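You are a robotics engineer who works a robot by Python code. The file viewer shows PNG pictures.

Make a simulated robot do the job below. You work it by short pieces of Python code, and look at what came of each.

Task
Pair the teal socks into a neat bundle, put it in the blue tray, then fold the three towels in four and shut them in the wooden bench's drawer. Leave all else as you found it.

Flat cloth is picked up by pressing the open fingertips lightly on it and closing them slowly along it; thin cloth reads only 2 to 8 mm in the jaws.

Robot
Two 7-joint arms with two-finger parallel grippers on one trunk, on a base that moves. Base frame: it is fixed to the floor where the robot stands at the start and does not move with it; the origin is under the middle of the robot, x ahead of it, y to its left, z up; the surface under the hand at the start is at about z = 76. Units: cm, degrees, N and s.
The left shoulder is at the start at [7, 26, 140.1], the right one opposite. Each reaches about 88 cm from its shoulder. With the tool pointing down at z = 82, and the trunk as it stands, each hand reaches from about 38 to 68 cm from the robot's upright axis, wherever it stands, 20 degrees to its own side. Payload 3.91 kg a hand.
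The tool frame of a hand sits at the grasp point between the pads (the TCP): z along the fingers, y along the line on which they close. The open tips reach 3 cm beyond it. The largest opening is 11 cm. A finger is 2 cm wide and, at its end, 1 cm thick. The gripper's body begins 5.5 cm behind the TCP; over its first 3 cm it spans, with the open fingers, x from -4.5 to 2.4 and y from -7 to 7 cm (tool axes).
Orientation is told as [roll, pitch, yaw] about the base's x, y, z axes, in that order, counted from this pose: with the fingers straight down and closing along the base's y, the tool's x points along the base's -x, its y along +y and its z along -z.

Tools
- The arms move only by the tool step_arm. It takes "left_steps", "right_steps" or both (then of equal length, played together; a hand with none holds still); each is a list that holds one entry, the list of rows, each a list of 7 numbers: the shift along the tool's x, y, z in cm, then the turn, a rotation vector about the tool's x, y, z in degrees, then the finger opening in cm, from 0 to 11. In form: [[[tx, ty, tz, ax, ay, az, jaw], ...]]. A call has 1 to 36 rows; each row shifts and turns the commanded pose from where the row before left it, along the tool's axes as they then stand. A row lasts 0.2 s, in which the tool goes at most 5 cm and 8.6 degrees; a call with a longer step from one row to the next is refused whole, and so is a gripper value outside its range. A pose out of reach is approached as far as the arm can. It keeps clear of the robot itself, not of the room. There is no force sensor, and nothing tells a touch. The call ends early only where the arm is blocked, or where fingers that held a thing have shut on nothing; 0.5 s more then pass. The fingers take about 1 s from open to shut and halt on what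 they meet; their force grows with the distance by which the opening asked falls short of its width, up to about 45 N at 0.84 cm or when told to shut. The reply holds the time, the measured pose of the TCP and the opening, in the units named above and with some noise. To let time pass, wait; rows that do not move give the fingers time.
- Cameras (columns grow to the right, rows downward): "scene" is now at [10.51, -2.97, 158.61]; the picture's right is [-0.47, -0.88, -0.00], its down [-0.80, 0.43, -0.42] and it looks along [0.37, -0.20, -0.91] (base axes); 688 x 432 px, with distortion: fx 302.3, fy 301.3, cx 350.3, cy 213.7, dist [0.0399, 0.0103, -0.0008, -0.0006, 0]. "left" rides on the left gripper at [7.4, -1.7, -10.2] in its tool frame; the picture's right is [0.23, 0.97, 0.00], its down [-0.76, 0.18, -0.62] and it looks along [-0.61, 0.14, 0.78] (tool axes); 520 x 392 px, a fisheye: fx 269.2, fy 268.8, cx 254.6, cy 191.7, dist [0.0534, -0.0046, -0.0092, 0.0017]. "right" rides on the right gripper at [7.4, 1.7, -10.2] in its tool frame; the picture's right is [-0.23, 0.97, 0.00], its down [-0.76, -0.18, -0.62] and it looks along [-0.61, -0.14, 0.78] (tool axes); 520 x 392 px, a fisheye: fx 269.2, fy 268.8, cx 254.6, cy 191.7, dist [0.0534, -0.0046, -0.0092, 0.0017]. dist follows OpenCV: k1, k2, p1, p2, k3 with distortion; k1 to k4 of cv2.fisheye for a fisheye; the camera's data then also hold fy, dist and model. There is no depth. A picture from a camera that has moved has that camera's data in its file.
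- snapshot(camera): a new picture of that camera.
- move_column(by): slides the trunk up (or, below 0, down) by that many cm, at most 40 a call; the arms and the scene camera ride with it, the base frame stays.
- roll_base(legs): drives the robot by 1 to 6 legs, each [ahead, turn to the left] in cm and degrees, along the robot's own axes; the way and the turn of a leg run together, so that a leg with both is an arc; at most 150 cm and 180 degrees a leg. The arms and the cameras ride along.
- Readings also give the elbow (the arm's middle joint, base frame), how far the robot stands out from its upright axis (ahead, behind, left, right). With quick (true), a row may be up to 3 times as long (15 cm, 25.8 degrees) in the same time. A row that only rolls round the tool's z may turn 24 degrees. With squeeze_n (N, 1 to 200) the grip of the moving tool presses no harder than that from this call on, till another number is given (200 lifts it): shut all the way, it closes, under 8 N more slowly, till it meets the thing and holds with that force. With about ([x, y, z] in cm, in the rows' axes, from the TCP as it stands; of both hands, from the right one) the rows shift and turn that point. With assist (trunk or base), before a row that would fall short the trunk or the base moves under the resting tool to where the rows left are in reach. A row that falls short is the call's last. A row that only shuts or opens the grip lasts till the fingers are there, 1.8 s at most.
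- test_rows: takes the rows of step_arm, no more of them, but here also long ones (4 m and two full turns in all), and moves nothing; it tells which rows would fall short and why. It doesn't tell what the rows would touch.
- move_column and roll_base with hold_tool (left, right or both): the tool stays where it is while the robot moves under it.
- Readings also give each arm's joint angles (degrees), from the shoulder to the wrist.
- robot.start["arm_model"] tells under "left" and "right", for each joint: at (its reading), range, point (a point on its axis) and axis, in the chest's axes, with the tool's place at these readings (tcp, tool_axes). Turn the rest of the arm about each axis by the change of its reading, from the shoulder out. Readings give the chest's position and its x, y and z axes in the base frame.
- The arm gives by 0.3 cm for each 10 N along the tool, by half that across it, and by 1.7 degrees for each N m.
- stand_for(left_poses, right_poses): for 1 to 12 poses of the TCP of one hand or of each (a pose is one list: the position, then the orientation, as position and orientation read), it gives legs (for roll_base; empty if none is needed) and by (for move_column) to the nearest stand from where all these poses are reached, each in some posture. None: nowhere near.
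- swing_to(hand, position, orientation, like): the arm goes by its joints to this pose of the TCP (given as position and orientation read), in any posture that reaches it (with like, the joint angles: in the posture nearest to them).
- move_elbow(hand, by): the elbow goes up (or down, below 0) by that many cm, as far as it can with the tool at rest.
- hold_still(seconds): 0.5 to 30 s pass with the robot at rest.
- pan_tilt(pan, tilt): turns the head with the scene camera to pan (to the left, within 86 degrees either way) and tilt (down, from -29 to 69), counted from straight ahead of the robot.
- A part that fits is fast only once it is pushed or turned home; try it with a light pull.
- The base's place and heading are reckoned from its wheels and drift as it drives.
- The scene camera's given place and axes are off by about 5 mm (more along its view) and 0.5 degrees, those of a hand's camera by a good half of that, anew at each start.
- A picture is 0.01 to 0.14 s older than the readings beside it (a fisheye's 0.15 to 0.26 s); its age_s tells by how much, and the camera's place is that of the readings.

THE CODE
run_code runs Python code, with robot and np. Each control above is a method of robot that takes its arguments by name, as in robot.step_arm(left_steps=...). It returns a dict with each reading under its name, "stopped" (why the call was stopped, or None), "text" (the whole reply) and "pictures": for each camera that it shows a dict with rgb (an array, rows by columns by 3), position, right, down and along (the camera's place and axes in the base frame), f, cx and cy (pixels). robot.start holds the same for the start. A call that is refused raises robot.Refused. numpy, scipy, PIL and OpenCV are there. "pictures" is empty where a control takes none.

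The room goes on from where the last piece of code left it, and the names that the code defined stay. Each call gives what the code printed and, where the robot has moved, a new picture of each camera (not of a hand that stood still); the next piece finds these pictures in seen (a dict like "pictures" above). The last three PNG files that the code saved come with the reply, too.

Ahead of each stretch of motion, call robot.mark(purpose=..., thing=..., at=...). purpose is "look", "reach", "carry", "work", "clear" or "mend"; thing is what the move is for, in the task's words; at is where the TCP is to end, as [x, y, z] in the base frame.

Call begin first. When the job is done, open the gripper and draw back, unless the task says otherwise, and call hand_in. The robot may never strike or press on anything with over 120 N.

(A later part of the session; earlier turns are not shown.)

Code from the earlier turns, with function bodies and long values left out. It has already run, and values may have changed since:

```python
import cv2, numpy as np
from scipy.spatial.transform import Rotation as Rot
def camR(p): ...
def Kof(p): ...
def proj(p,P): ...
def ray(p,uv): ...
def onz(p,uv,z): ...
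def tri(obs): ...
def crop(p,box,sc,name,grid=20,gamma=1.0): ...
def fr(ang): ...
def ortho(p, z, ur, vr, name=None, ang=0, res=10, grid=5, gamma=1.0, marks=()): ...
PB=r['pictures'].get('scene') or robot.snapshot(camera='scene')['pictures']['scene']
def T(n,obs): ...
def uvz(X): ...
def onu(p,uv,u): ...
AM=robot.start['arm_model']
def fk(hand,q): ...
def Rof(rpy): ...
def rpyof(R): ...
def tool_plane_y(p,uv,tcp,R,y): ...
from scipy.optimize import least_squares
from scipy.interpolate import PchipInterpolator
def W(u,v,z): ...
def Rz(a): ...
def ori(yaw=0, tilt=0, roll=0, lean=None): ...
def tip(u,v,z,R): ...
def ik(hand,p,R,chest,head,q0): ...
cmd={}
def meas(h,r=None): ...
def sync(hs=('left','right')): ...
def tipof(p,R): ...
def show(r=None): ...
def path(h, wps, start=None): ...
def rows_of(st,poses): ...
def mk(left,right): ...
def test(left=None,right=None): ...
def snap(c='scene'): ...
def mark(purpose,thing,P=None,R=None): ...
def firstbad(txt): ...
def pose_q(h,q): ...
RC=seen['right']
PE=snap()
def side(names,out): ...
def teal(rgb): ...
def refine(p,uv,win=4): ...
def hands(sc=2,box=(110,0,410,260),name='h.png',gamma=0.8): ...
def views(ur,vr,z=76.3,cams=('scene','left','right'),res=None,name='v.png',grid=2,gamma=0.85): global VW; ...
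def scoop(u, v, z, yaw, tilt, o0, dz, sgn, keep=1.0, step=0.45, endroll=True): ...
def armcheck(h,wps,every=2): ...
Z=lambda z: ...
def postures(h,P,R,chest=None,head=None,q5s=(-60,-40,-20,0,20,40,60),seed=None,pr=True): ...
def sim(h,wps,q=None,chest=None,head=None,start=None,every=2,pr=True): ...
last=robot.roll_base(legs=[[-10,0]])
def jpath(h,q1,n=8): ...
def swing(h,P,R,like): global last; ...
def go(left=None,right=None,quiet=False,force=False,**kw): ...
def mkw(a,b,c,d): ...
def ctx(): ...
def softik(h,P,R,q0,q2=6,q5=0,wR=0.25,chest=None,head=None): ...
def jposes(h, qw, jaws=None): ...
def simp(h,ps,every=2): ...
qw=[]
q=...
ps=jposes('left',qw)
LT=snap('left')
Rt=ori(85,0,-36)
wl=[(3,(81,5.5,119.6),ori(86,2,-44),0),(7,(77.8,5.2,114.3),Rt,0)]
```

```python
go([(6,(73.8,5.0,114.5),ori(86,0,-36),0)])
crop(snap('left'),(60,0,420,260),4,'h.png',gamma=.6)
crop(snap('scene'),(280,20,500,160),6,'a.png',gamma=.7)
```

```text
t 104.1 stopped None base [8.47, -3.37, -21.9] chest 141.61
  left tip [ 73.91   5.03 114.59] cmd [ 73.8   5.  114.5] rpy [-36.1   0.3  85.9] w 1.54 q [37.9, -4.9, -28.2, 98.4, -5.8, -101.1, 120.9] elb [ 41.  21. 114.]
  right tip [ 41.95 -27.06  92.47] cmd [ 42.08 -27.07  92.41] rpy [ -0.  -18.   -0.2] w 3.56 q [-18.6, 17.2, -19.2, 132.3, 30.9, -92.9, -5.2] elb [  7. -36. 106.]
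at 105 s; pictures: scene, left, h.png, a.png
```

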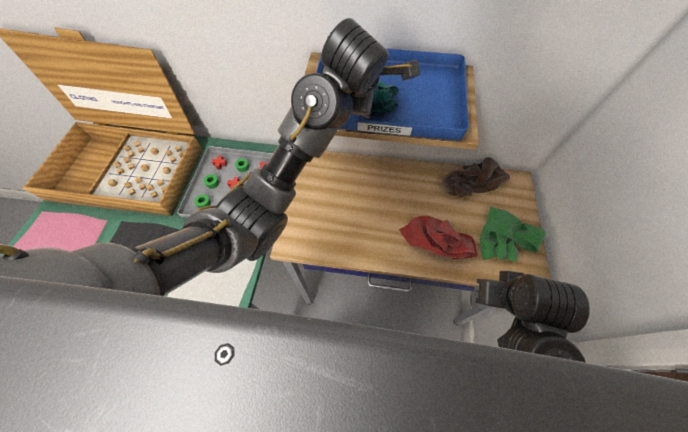

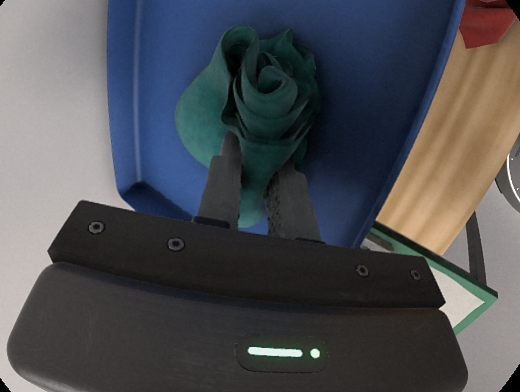

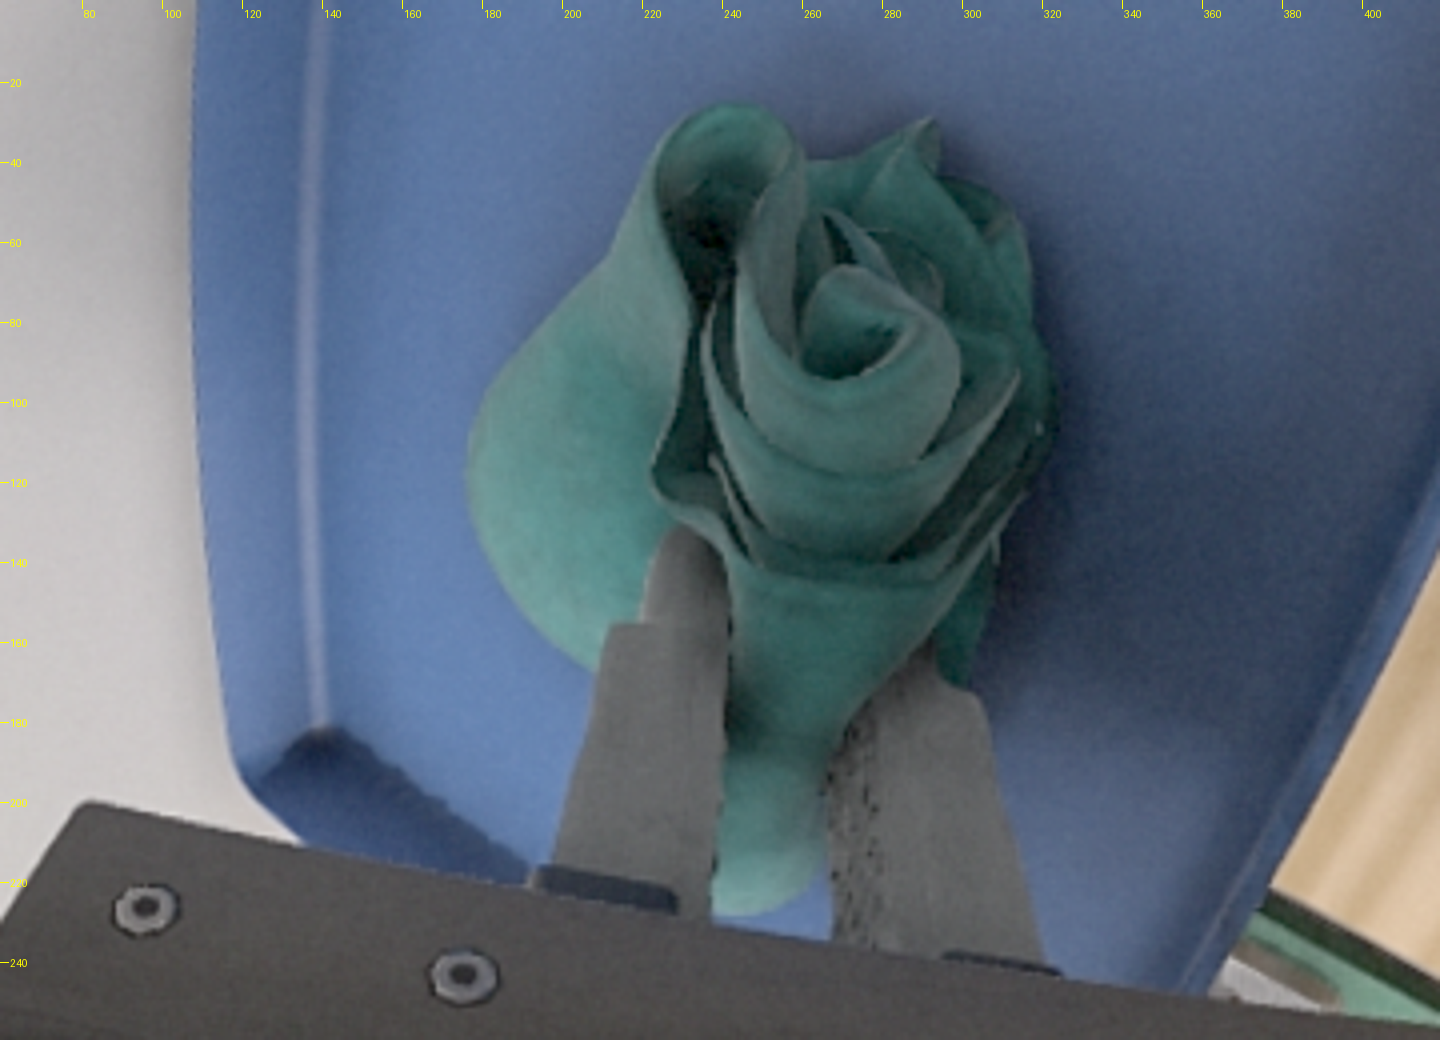

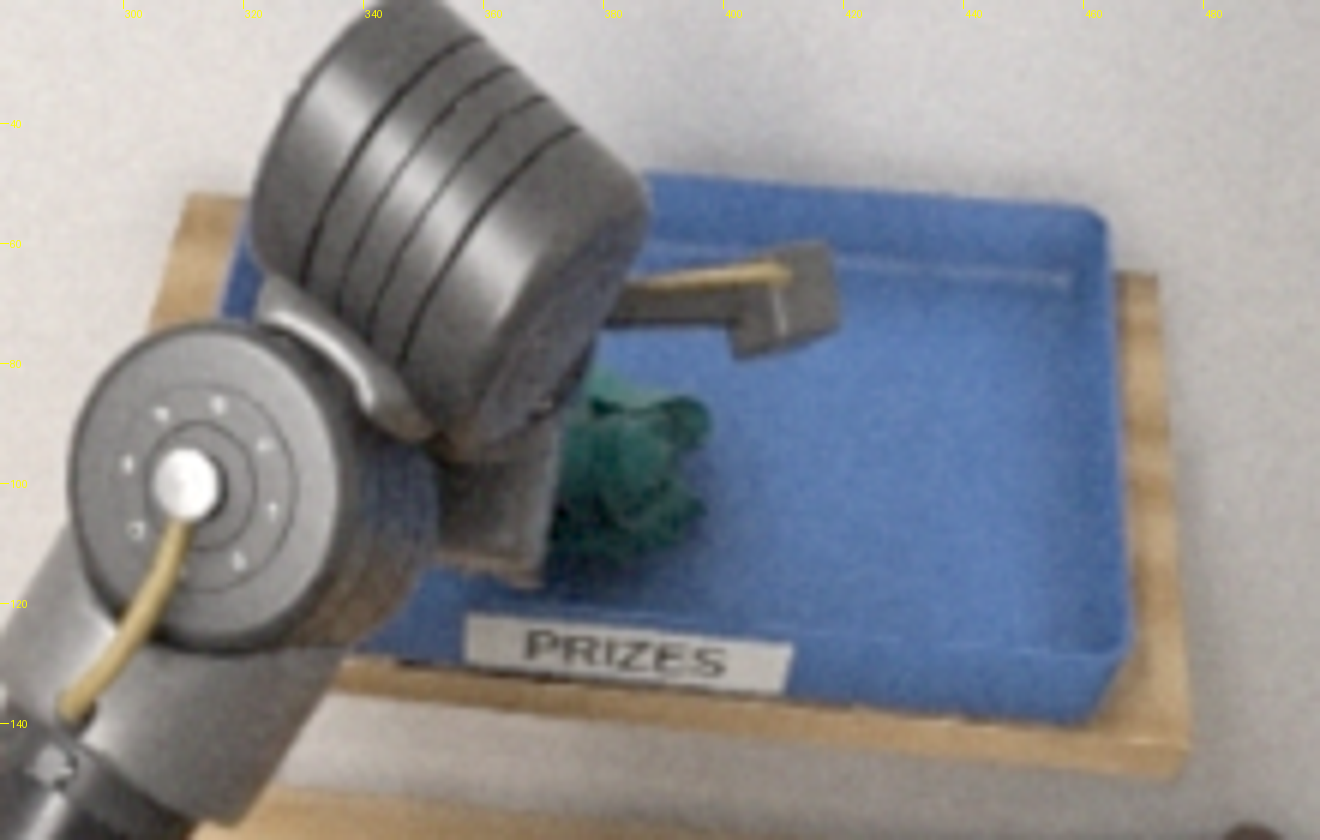

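```python
R1=ori(86,0,-36); P=np.array([73.8,5.0,114.4]); yv=uvz(R1[:,1]); zv=uvz(R1[:,2])
wl=[(3,P-0.7*yv,R1,3.8),(5,P-0.3*yv-5.5*zv,ori(86,0,-42),4.2),(4,(63,8,122),ori(82,0,-56),4.2)]
mark('clear','teal sock bundle',wl[-1][1],wl[-1][2])
_=sim('left',wl,every=3)
go(wl,squeeze_n=200)
crop(snap('left'),(60,0,420,260),4,'h.png',gamma=.6)
crop(snap('scene'),(280,20,500,160),6,'a.png',gamma=.7)
```

```text
3 tip [ 74.4   5.  114.8] [  39.   -5.  -28.   97.   -6. -101.  121.] 0.0 elb [ 42.  21. 114.] j5 [ 57.  10. 128.] j6 [ 61.   6. 133.]
  6 tip [ 72.8   5.1 117.1] [  39.   -4.  -30.  103.   -6. -103.  123.] 0.0 elb [ 42.  22. 114.] j5 [ 56.  10. 129.] j6 [ 59.   6. 134.]
  9 tip [ 69.    5.7 119.9] [  37.   -0.  -34.  116.   -7. -107.  127.] 0.0 elb [ 41.  24. 113.] j5 [ 51.  12. 130.] j6 [ 53.   7. 135.]
  12 tip [ 63.   8. 122.] [  32.    8.  -38.  133.  -12. -106.  135.] 0.0 elb [ 38.  30. 111.] j5 [ 44.  16. 129.] j6 [ 45.  11. 134.]
t 108.5 stopped None base [8.47, -3.37, -21.9] chest 141.59
  left tip [ 63.11   8.17 122.05] cmd [ 63.   8. 122.] rpy [-56.2   0.   81.9] w 4.12 q [30.9, 7.5, -36.5, 133.6, -13.8, -105.5, 134.6] elb [ 38.  29. 110.]
  right tip [ 41.96 -27.04  92.47] cmd [ 42.08 -27.07  92.41] rpy [ -0.1 -18.   -0.2] w 3.56 q [-18.6, 17.2, -19.2, 132.4, 30.9, -92.9, -5.2] elb [  7. -36. 106.]
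at 108 s; pictures: scene, left, h.png, a.png
```

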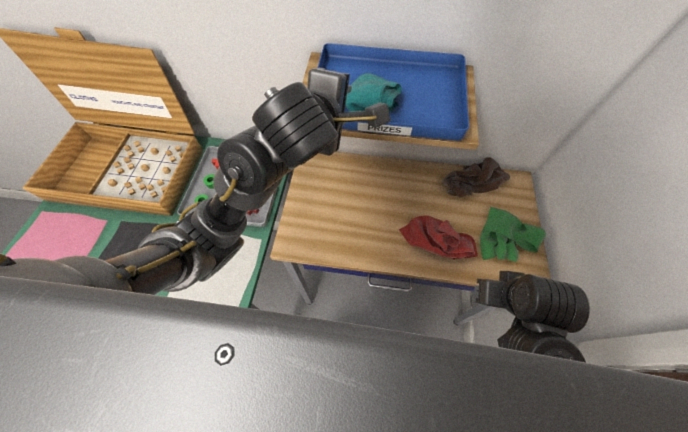

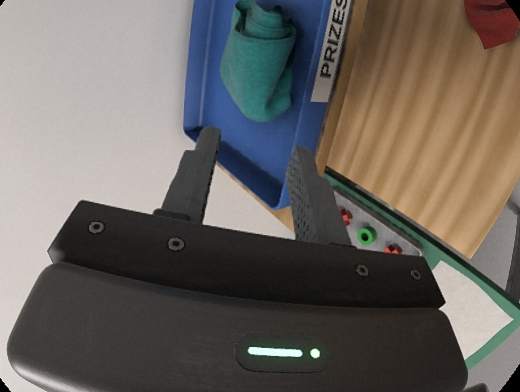

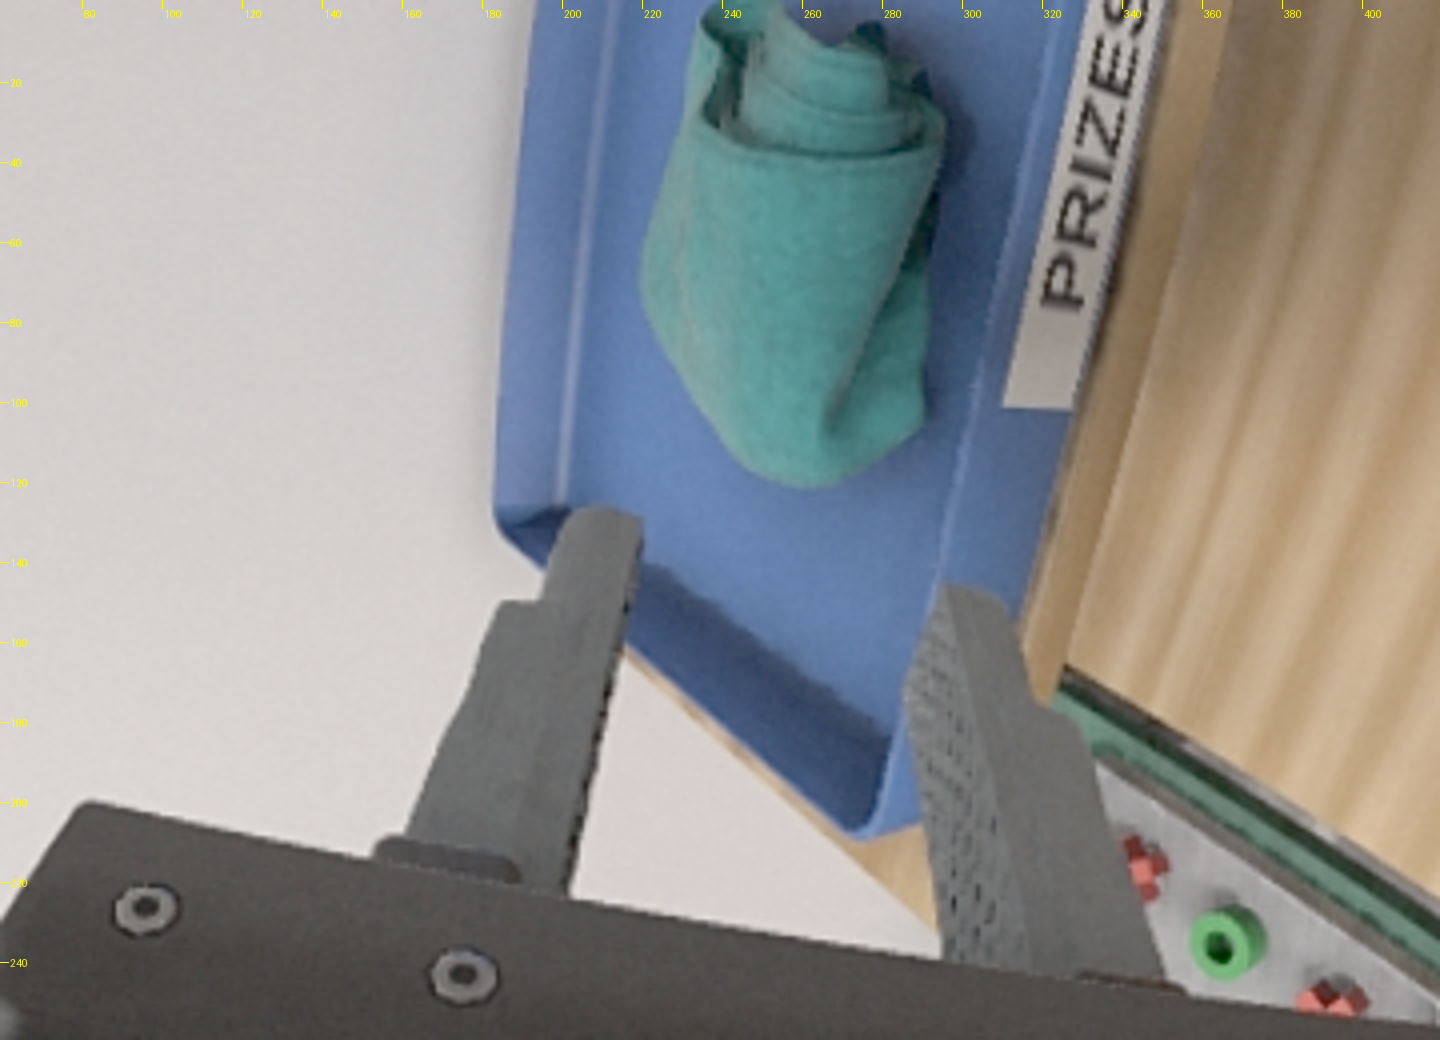

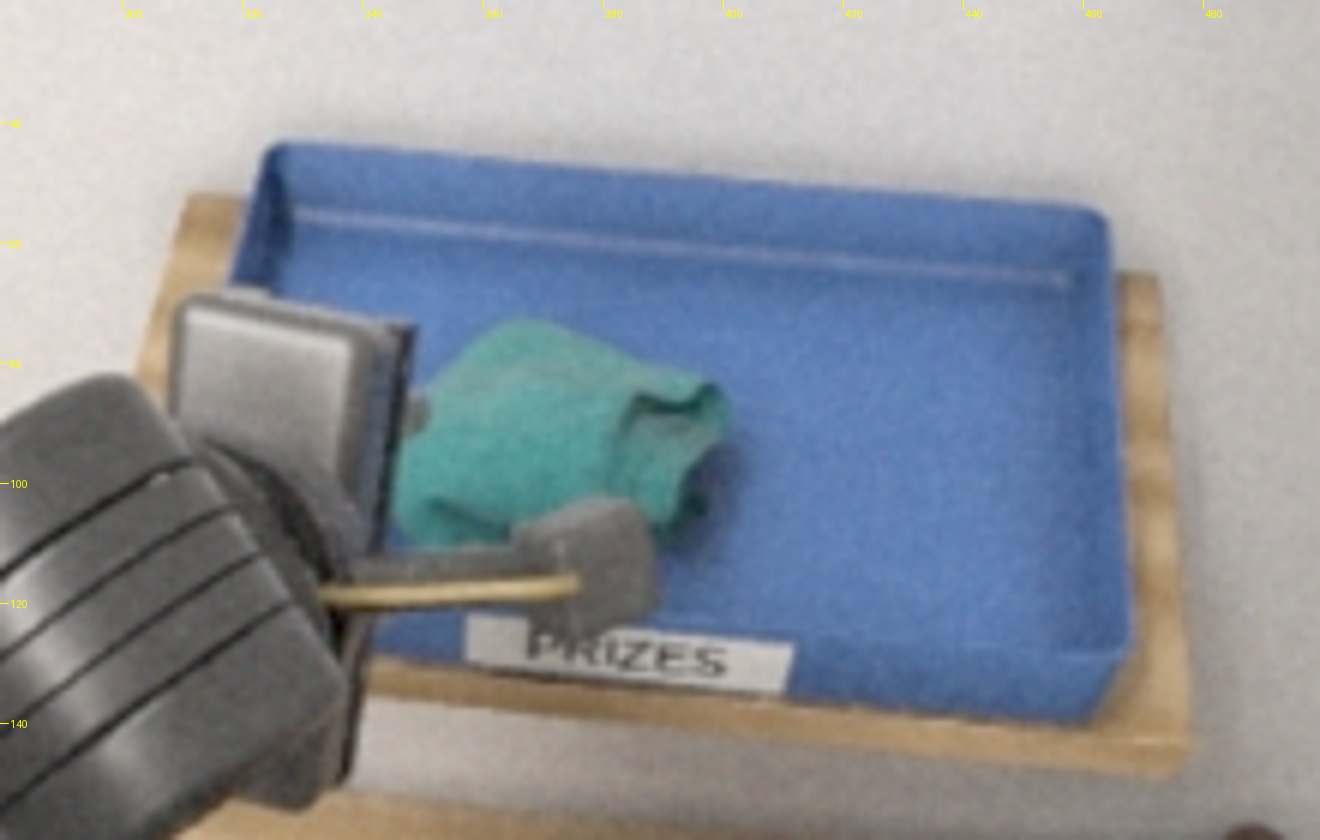

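```python
PT=snap()
mark('look','floor on the way to the towels',(63,8,122))
last=robot.pan_tilt(pan=-86,tilt=40); PR_=last['pictures'].get('scene') or snap()
last=robot.pan_tilt(pan=86,tilt=40); PL_=last['pictures'].get('scene') or snap()
crop(PR_,(0,0,688,432),2,'a.png',grid=40); crop(PL_,(0,0,688,432),2,'b.png',grid=40)
```

```text
at 114 s; pictures: scene, a.png, b.png
```

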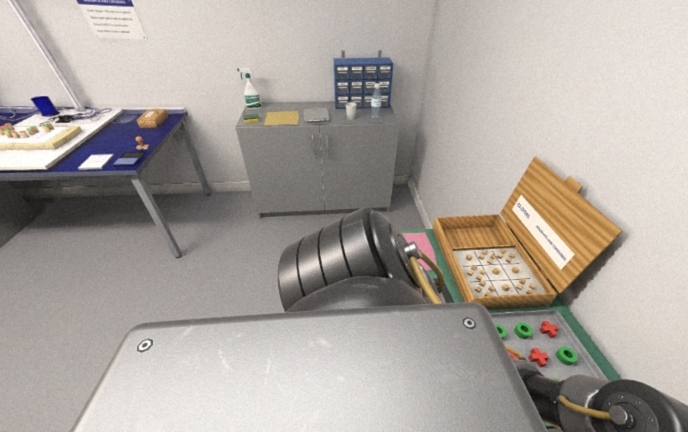

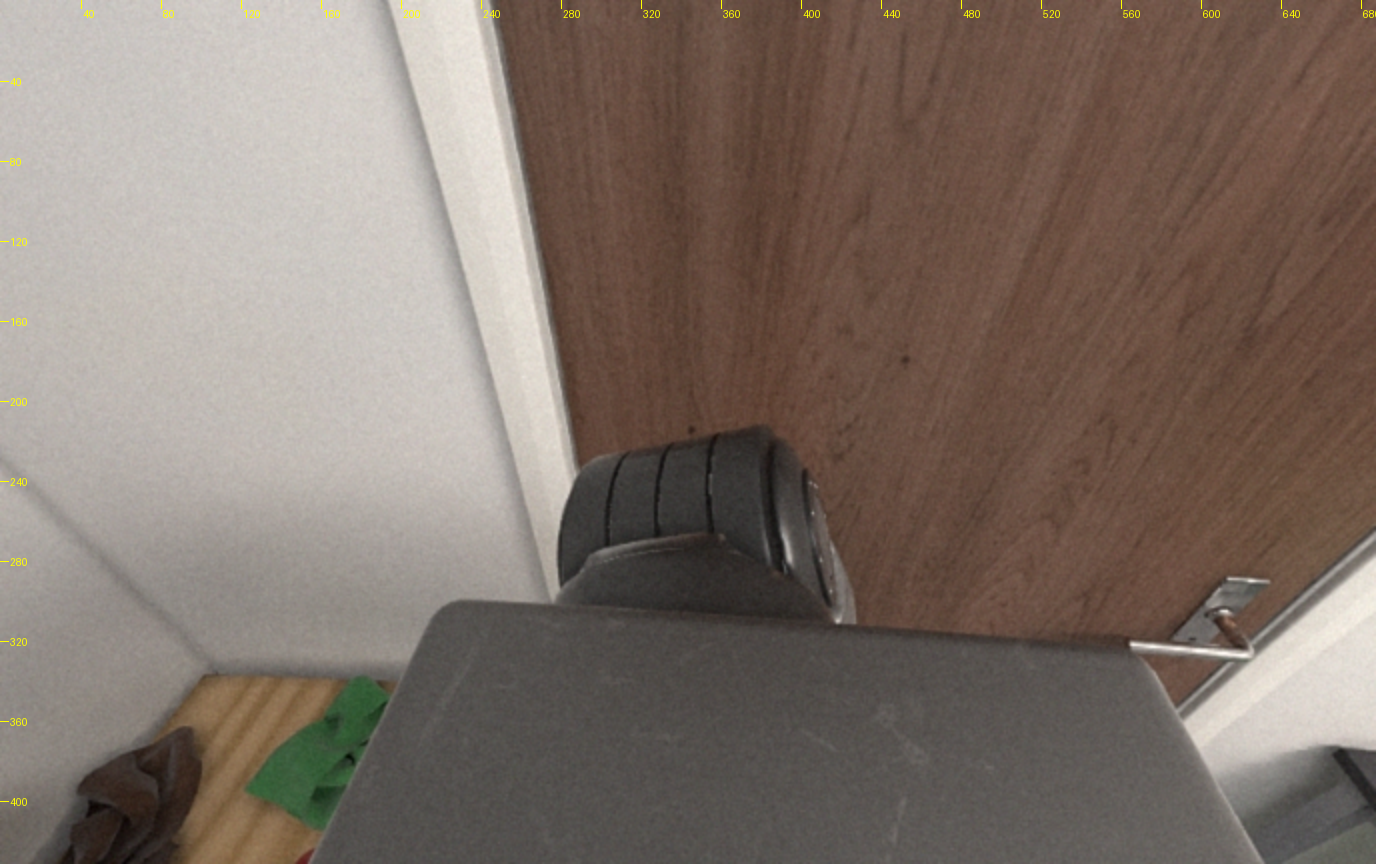

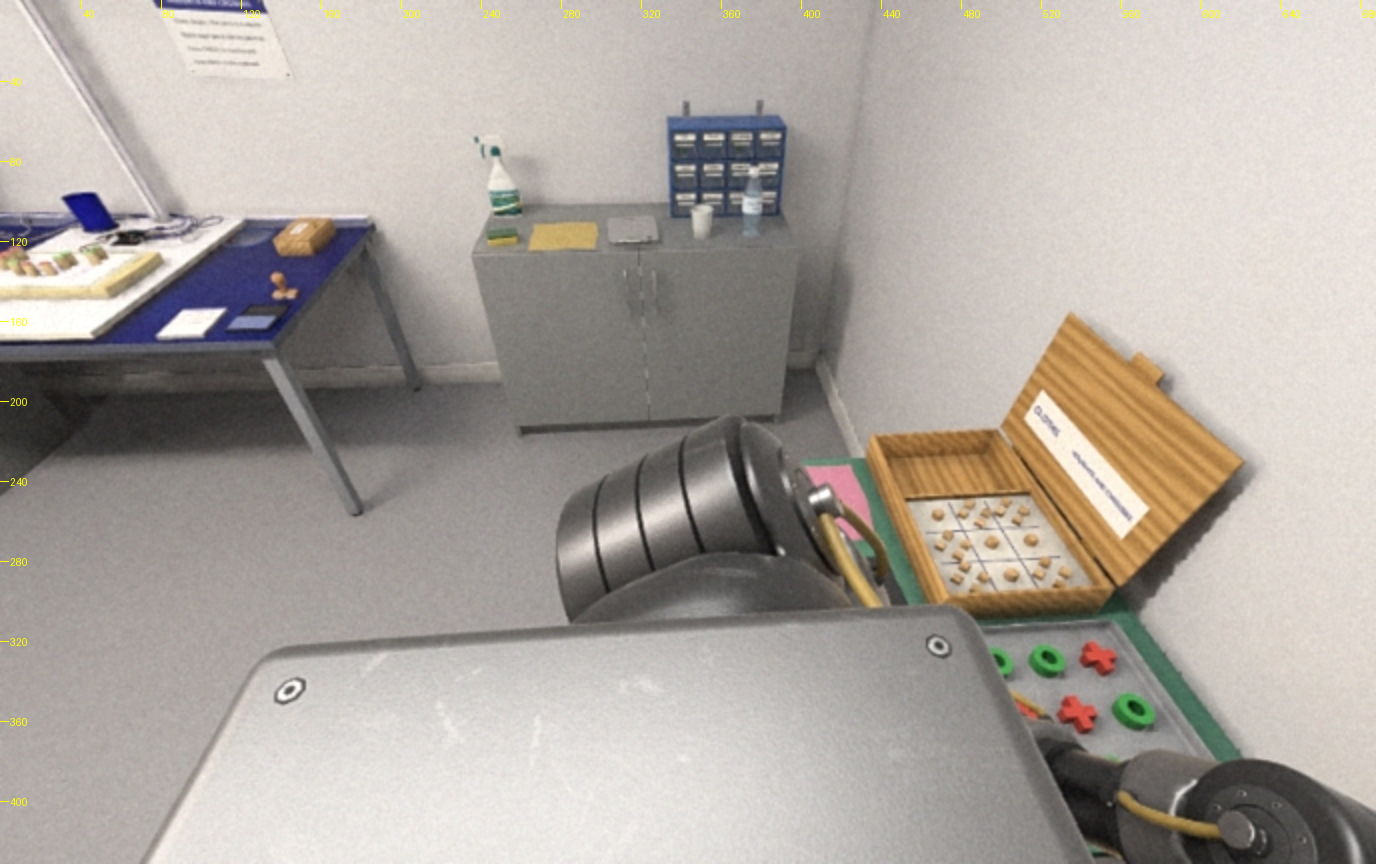

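```python
crop(PL_,(490,180,600,280),10,'c1.png',grid=0); crop(PB,(30,185,170,225),7,'c2.png',grid=0); side(['c1.png','c2.png'],'a.png')
crop(PE,(390,150,580,310),8,'b.png',grid=0,gamma=.7)
crop(RC,(0,50,260,270),6,'c.png',grid=0,gamma=.7)
```

```text
at 114 s; pictures: b.png, c.png
```

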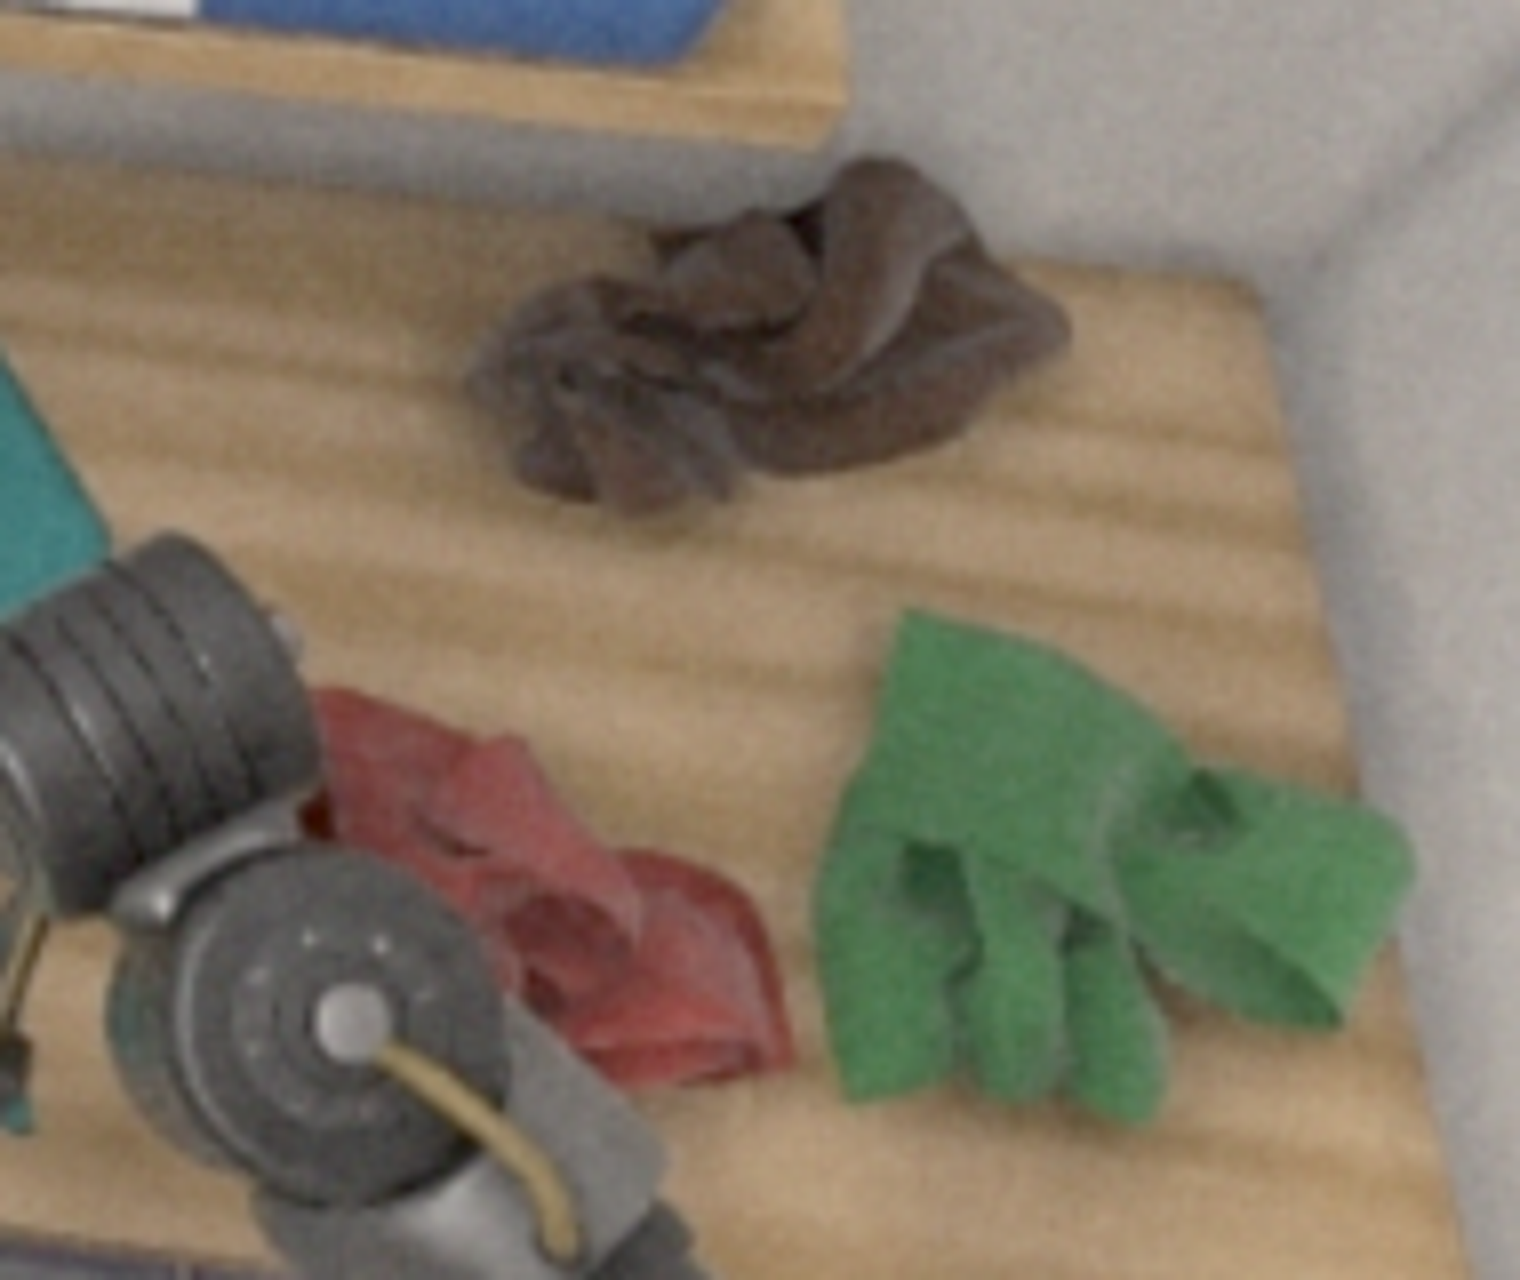

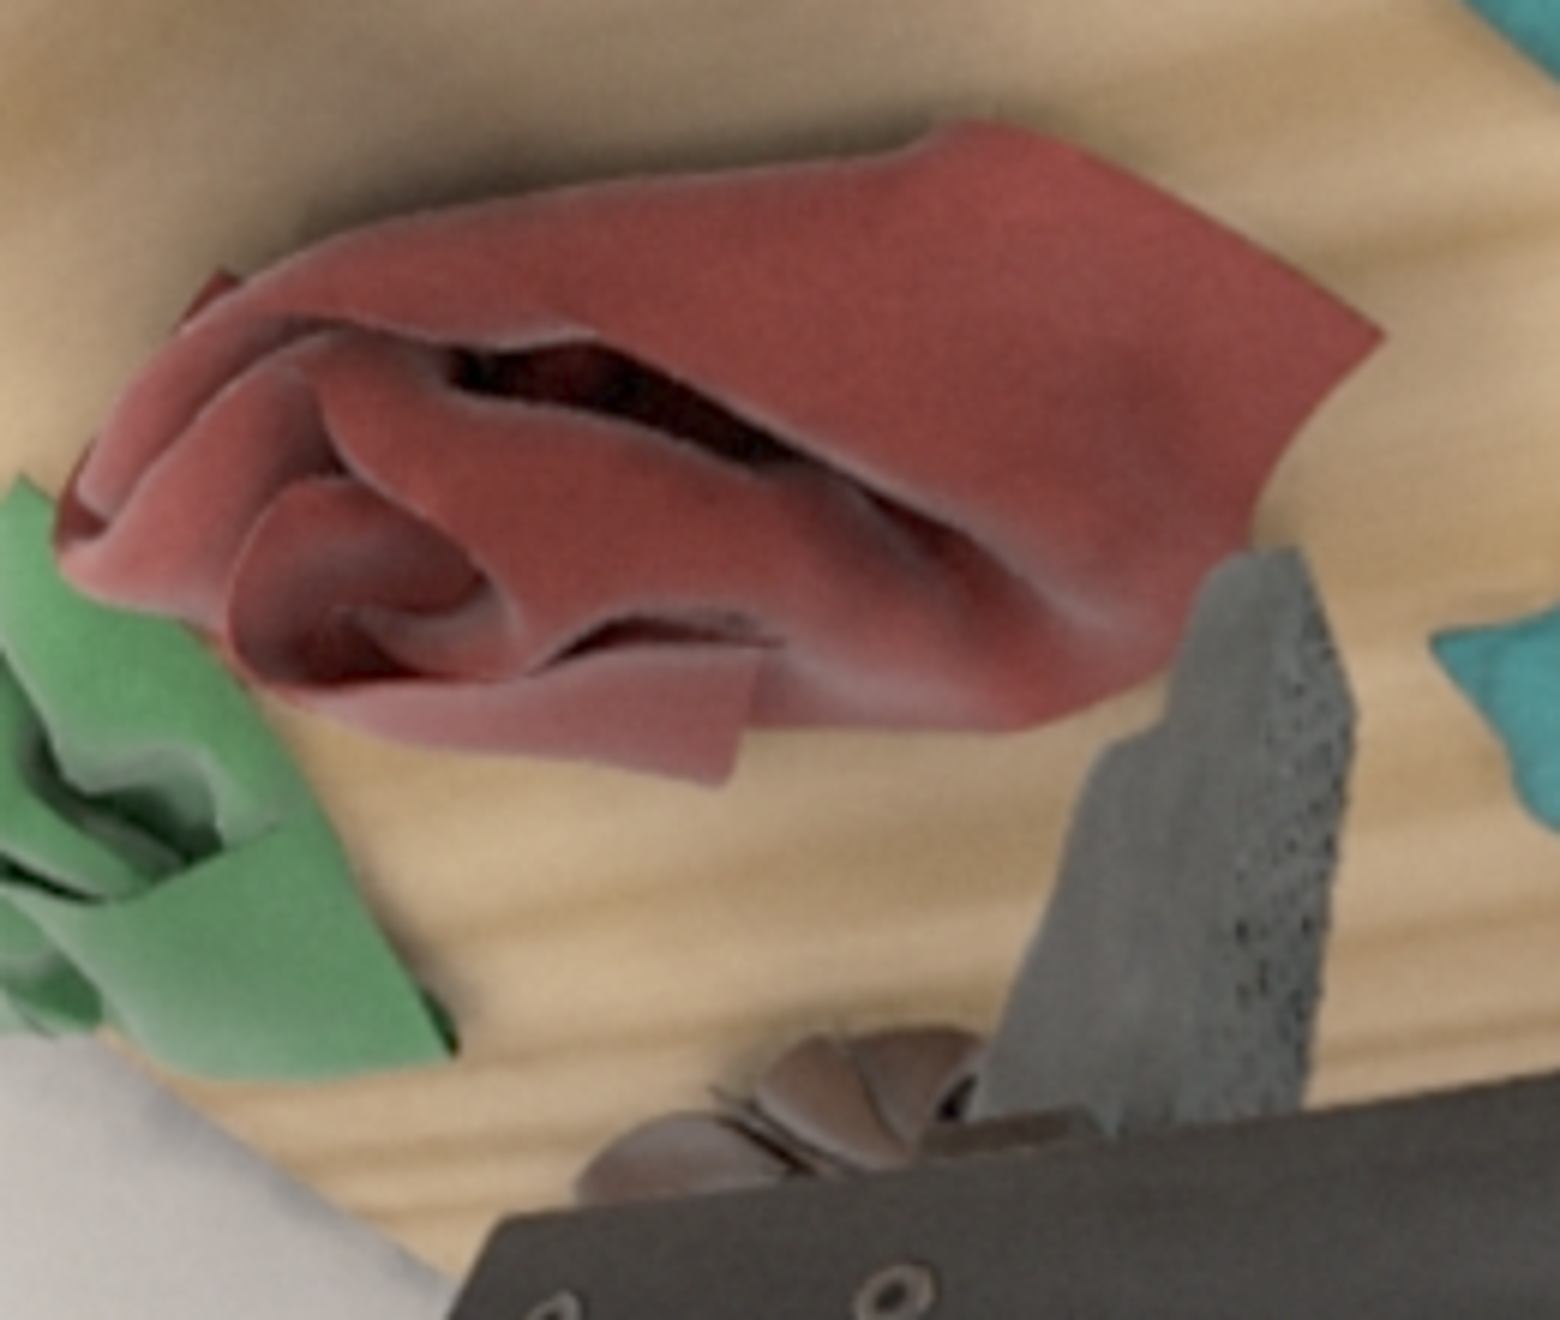

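View /workdir/runs/start0/a.png

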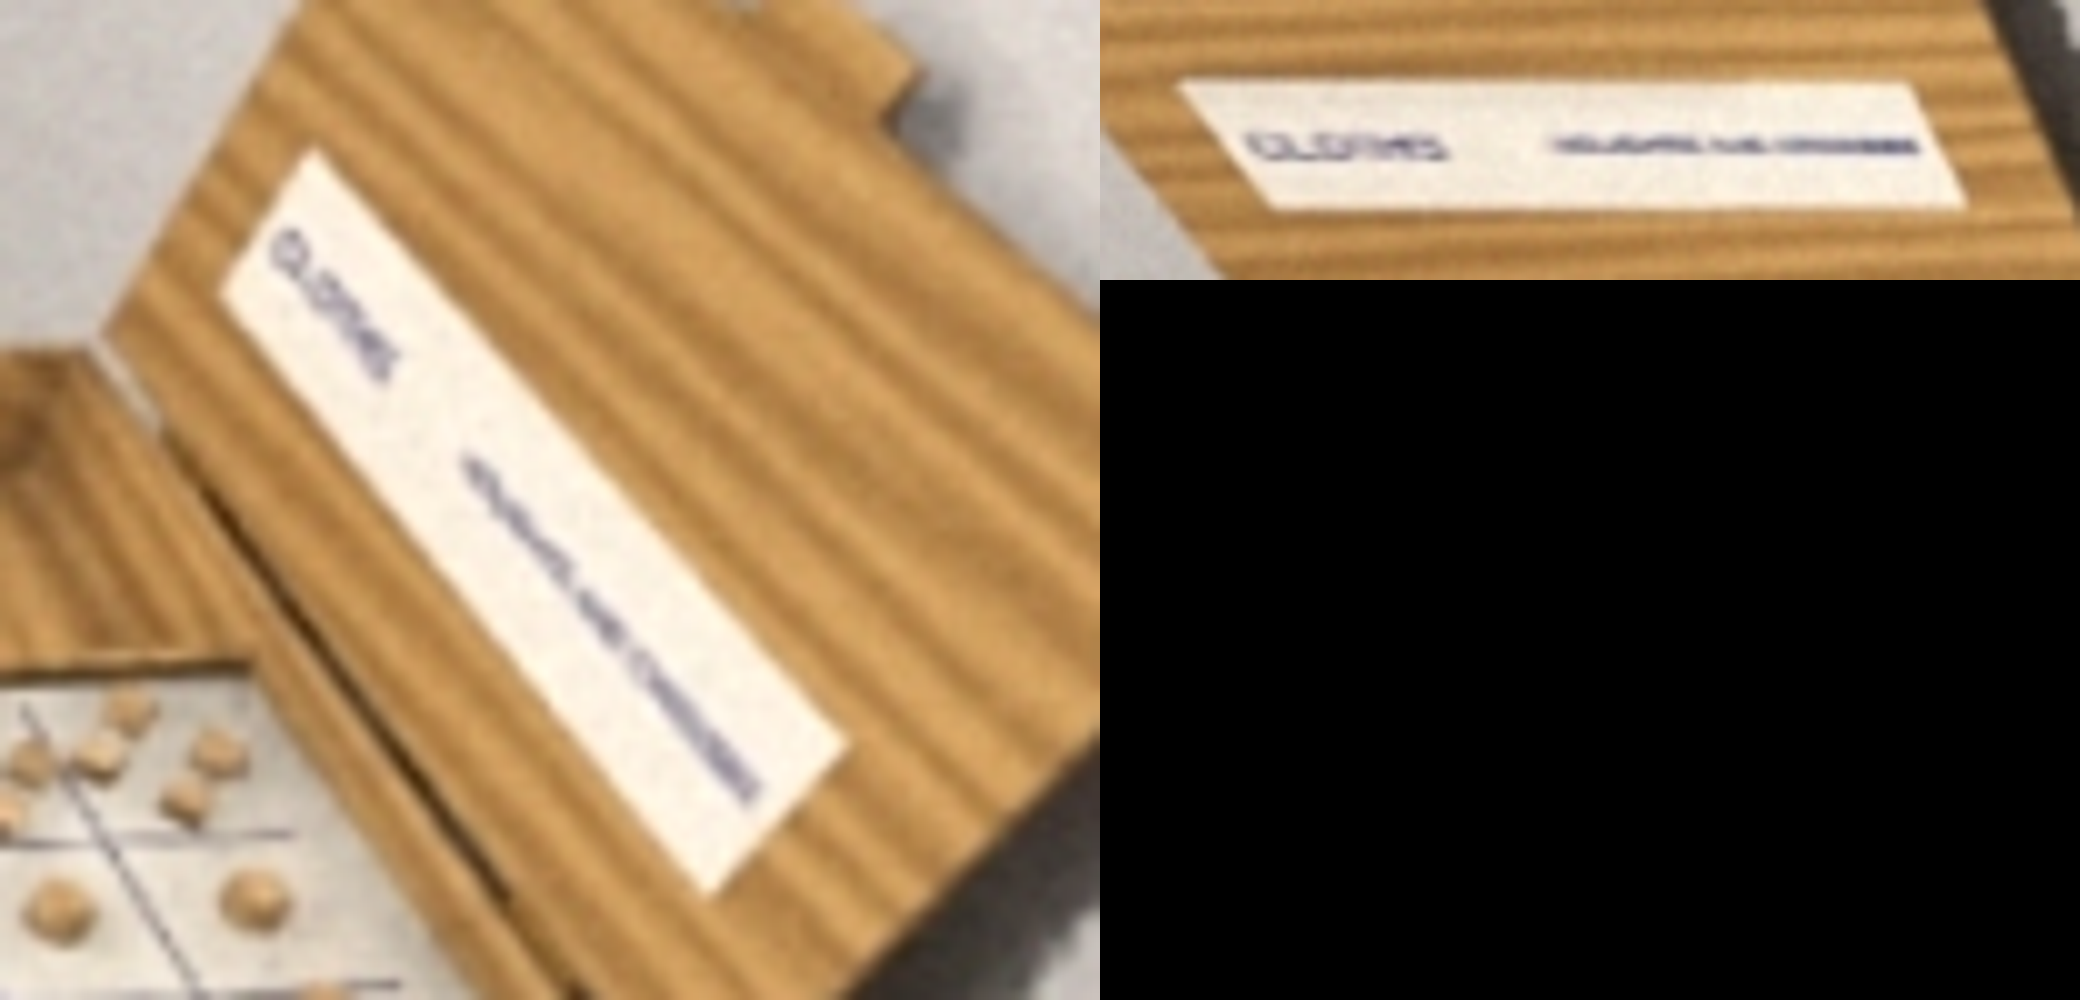

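```python
RG=snap('right')
mark('reach',"wooden bench's drawer",(47,-7.5,68))
last=robot.pan_tilt(pan=-6,tilt=55); PG=last['pictures'].get('scene') or snap()
last=robot.roll_base(legs=[[-17,0]]); sync()
last=robot.move_column(by=-12); sync(); show()
RH=snap('right'); PH=snap()
crop(RG,(330,0,450,70),7,'c1.png',grid=10,gamma=.7); crop(RH,(260,90,420,200),6,'c2.png',grid=10,gamma=.7); side(['c1.png','c2.png'],'h.png')
crop(RG,(110,90,410,250),6,'b.png',grid=20,gamma=.7)
```

```text
t 119.8 stopped None base [-7.05, 2.58, -21.7] chest 129.56
  left tip [ 46.02   8.16 110.14] cmd [ 46.02   8.16 110.14] rpy [-56.1   0.   82. ] w 4.12 q [31.0, 7.3, -36.3, 133.5, -13.6, -105.7, 134.2] elb [21. 29. 98.]
  right tip [ 24.85 -27.03  80.52] cmd [ 24.85 -27.03  80.52] rpy [  0.  -18.   -0.1] w 3.56 q [-18.6, 17.2, -19.2, 132.5, 30.4, -93.0, -4.8] elb [-10. -36.  94.]
at 120 s; pictures: scene, right, left, h.png, b.png
```

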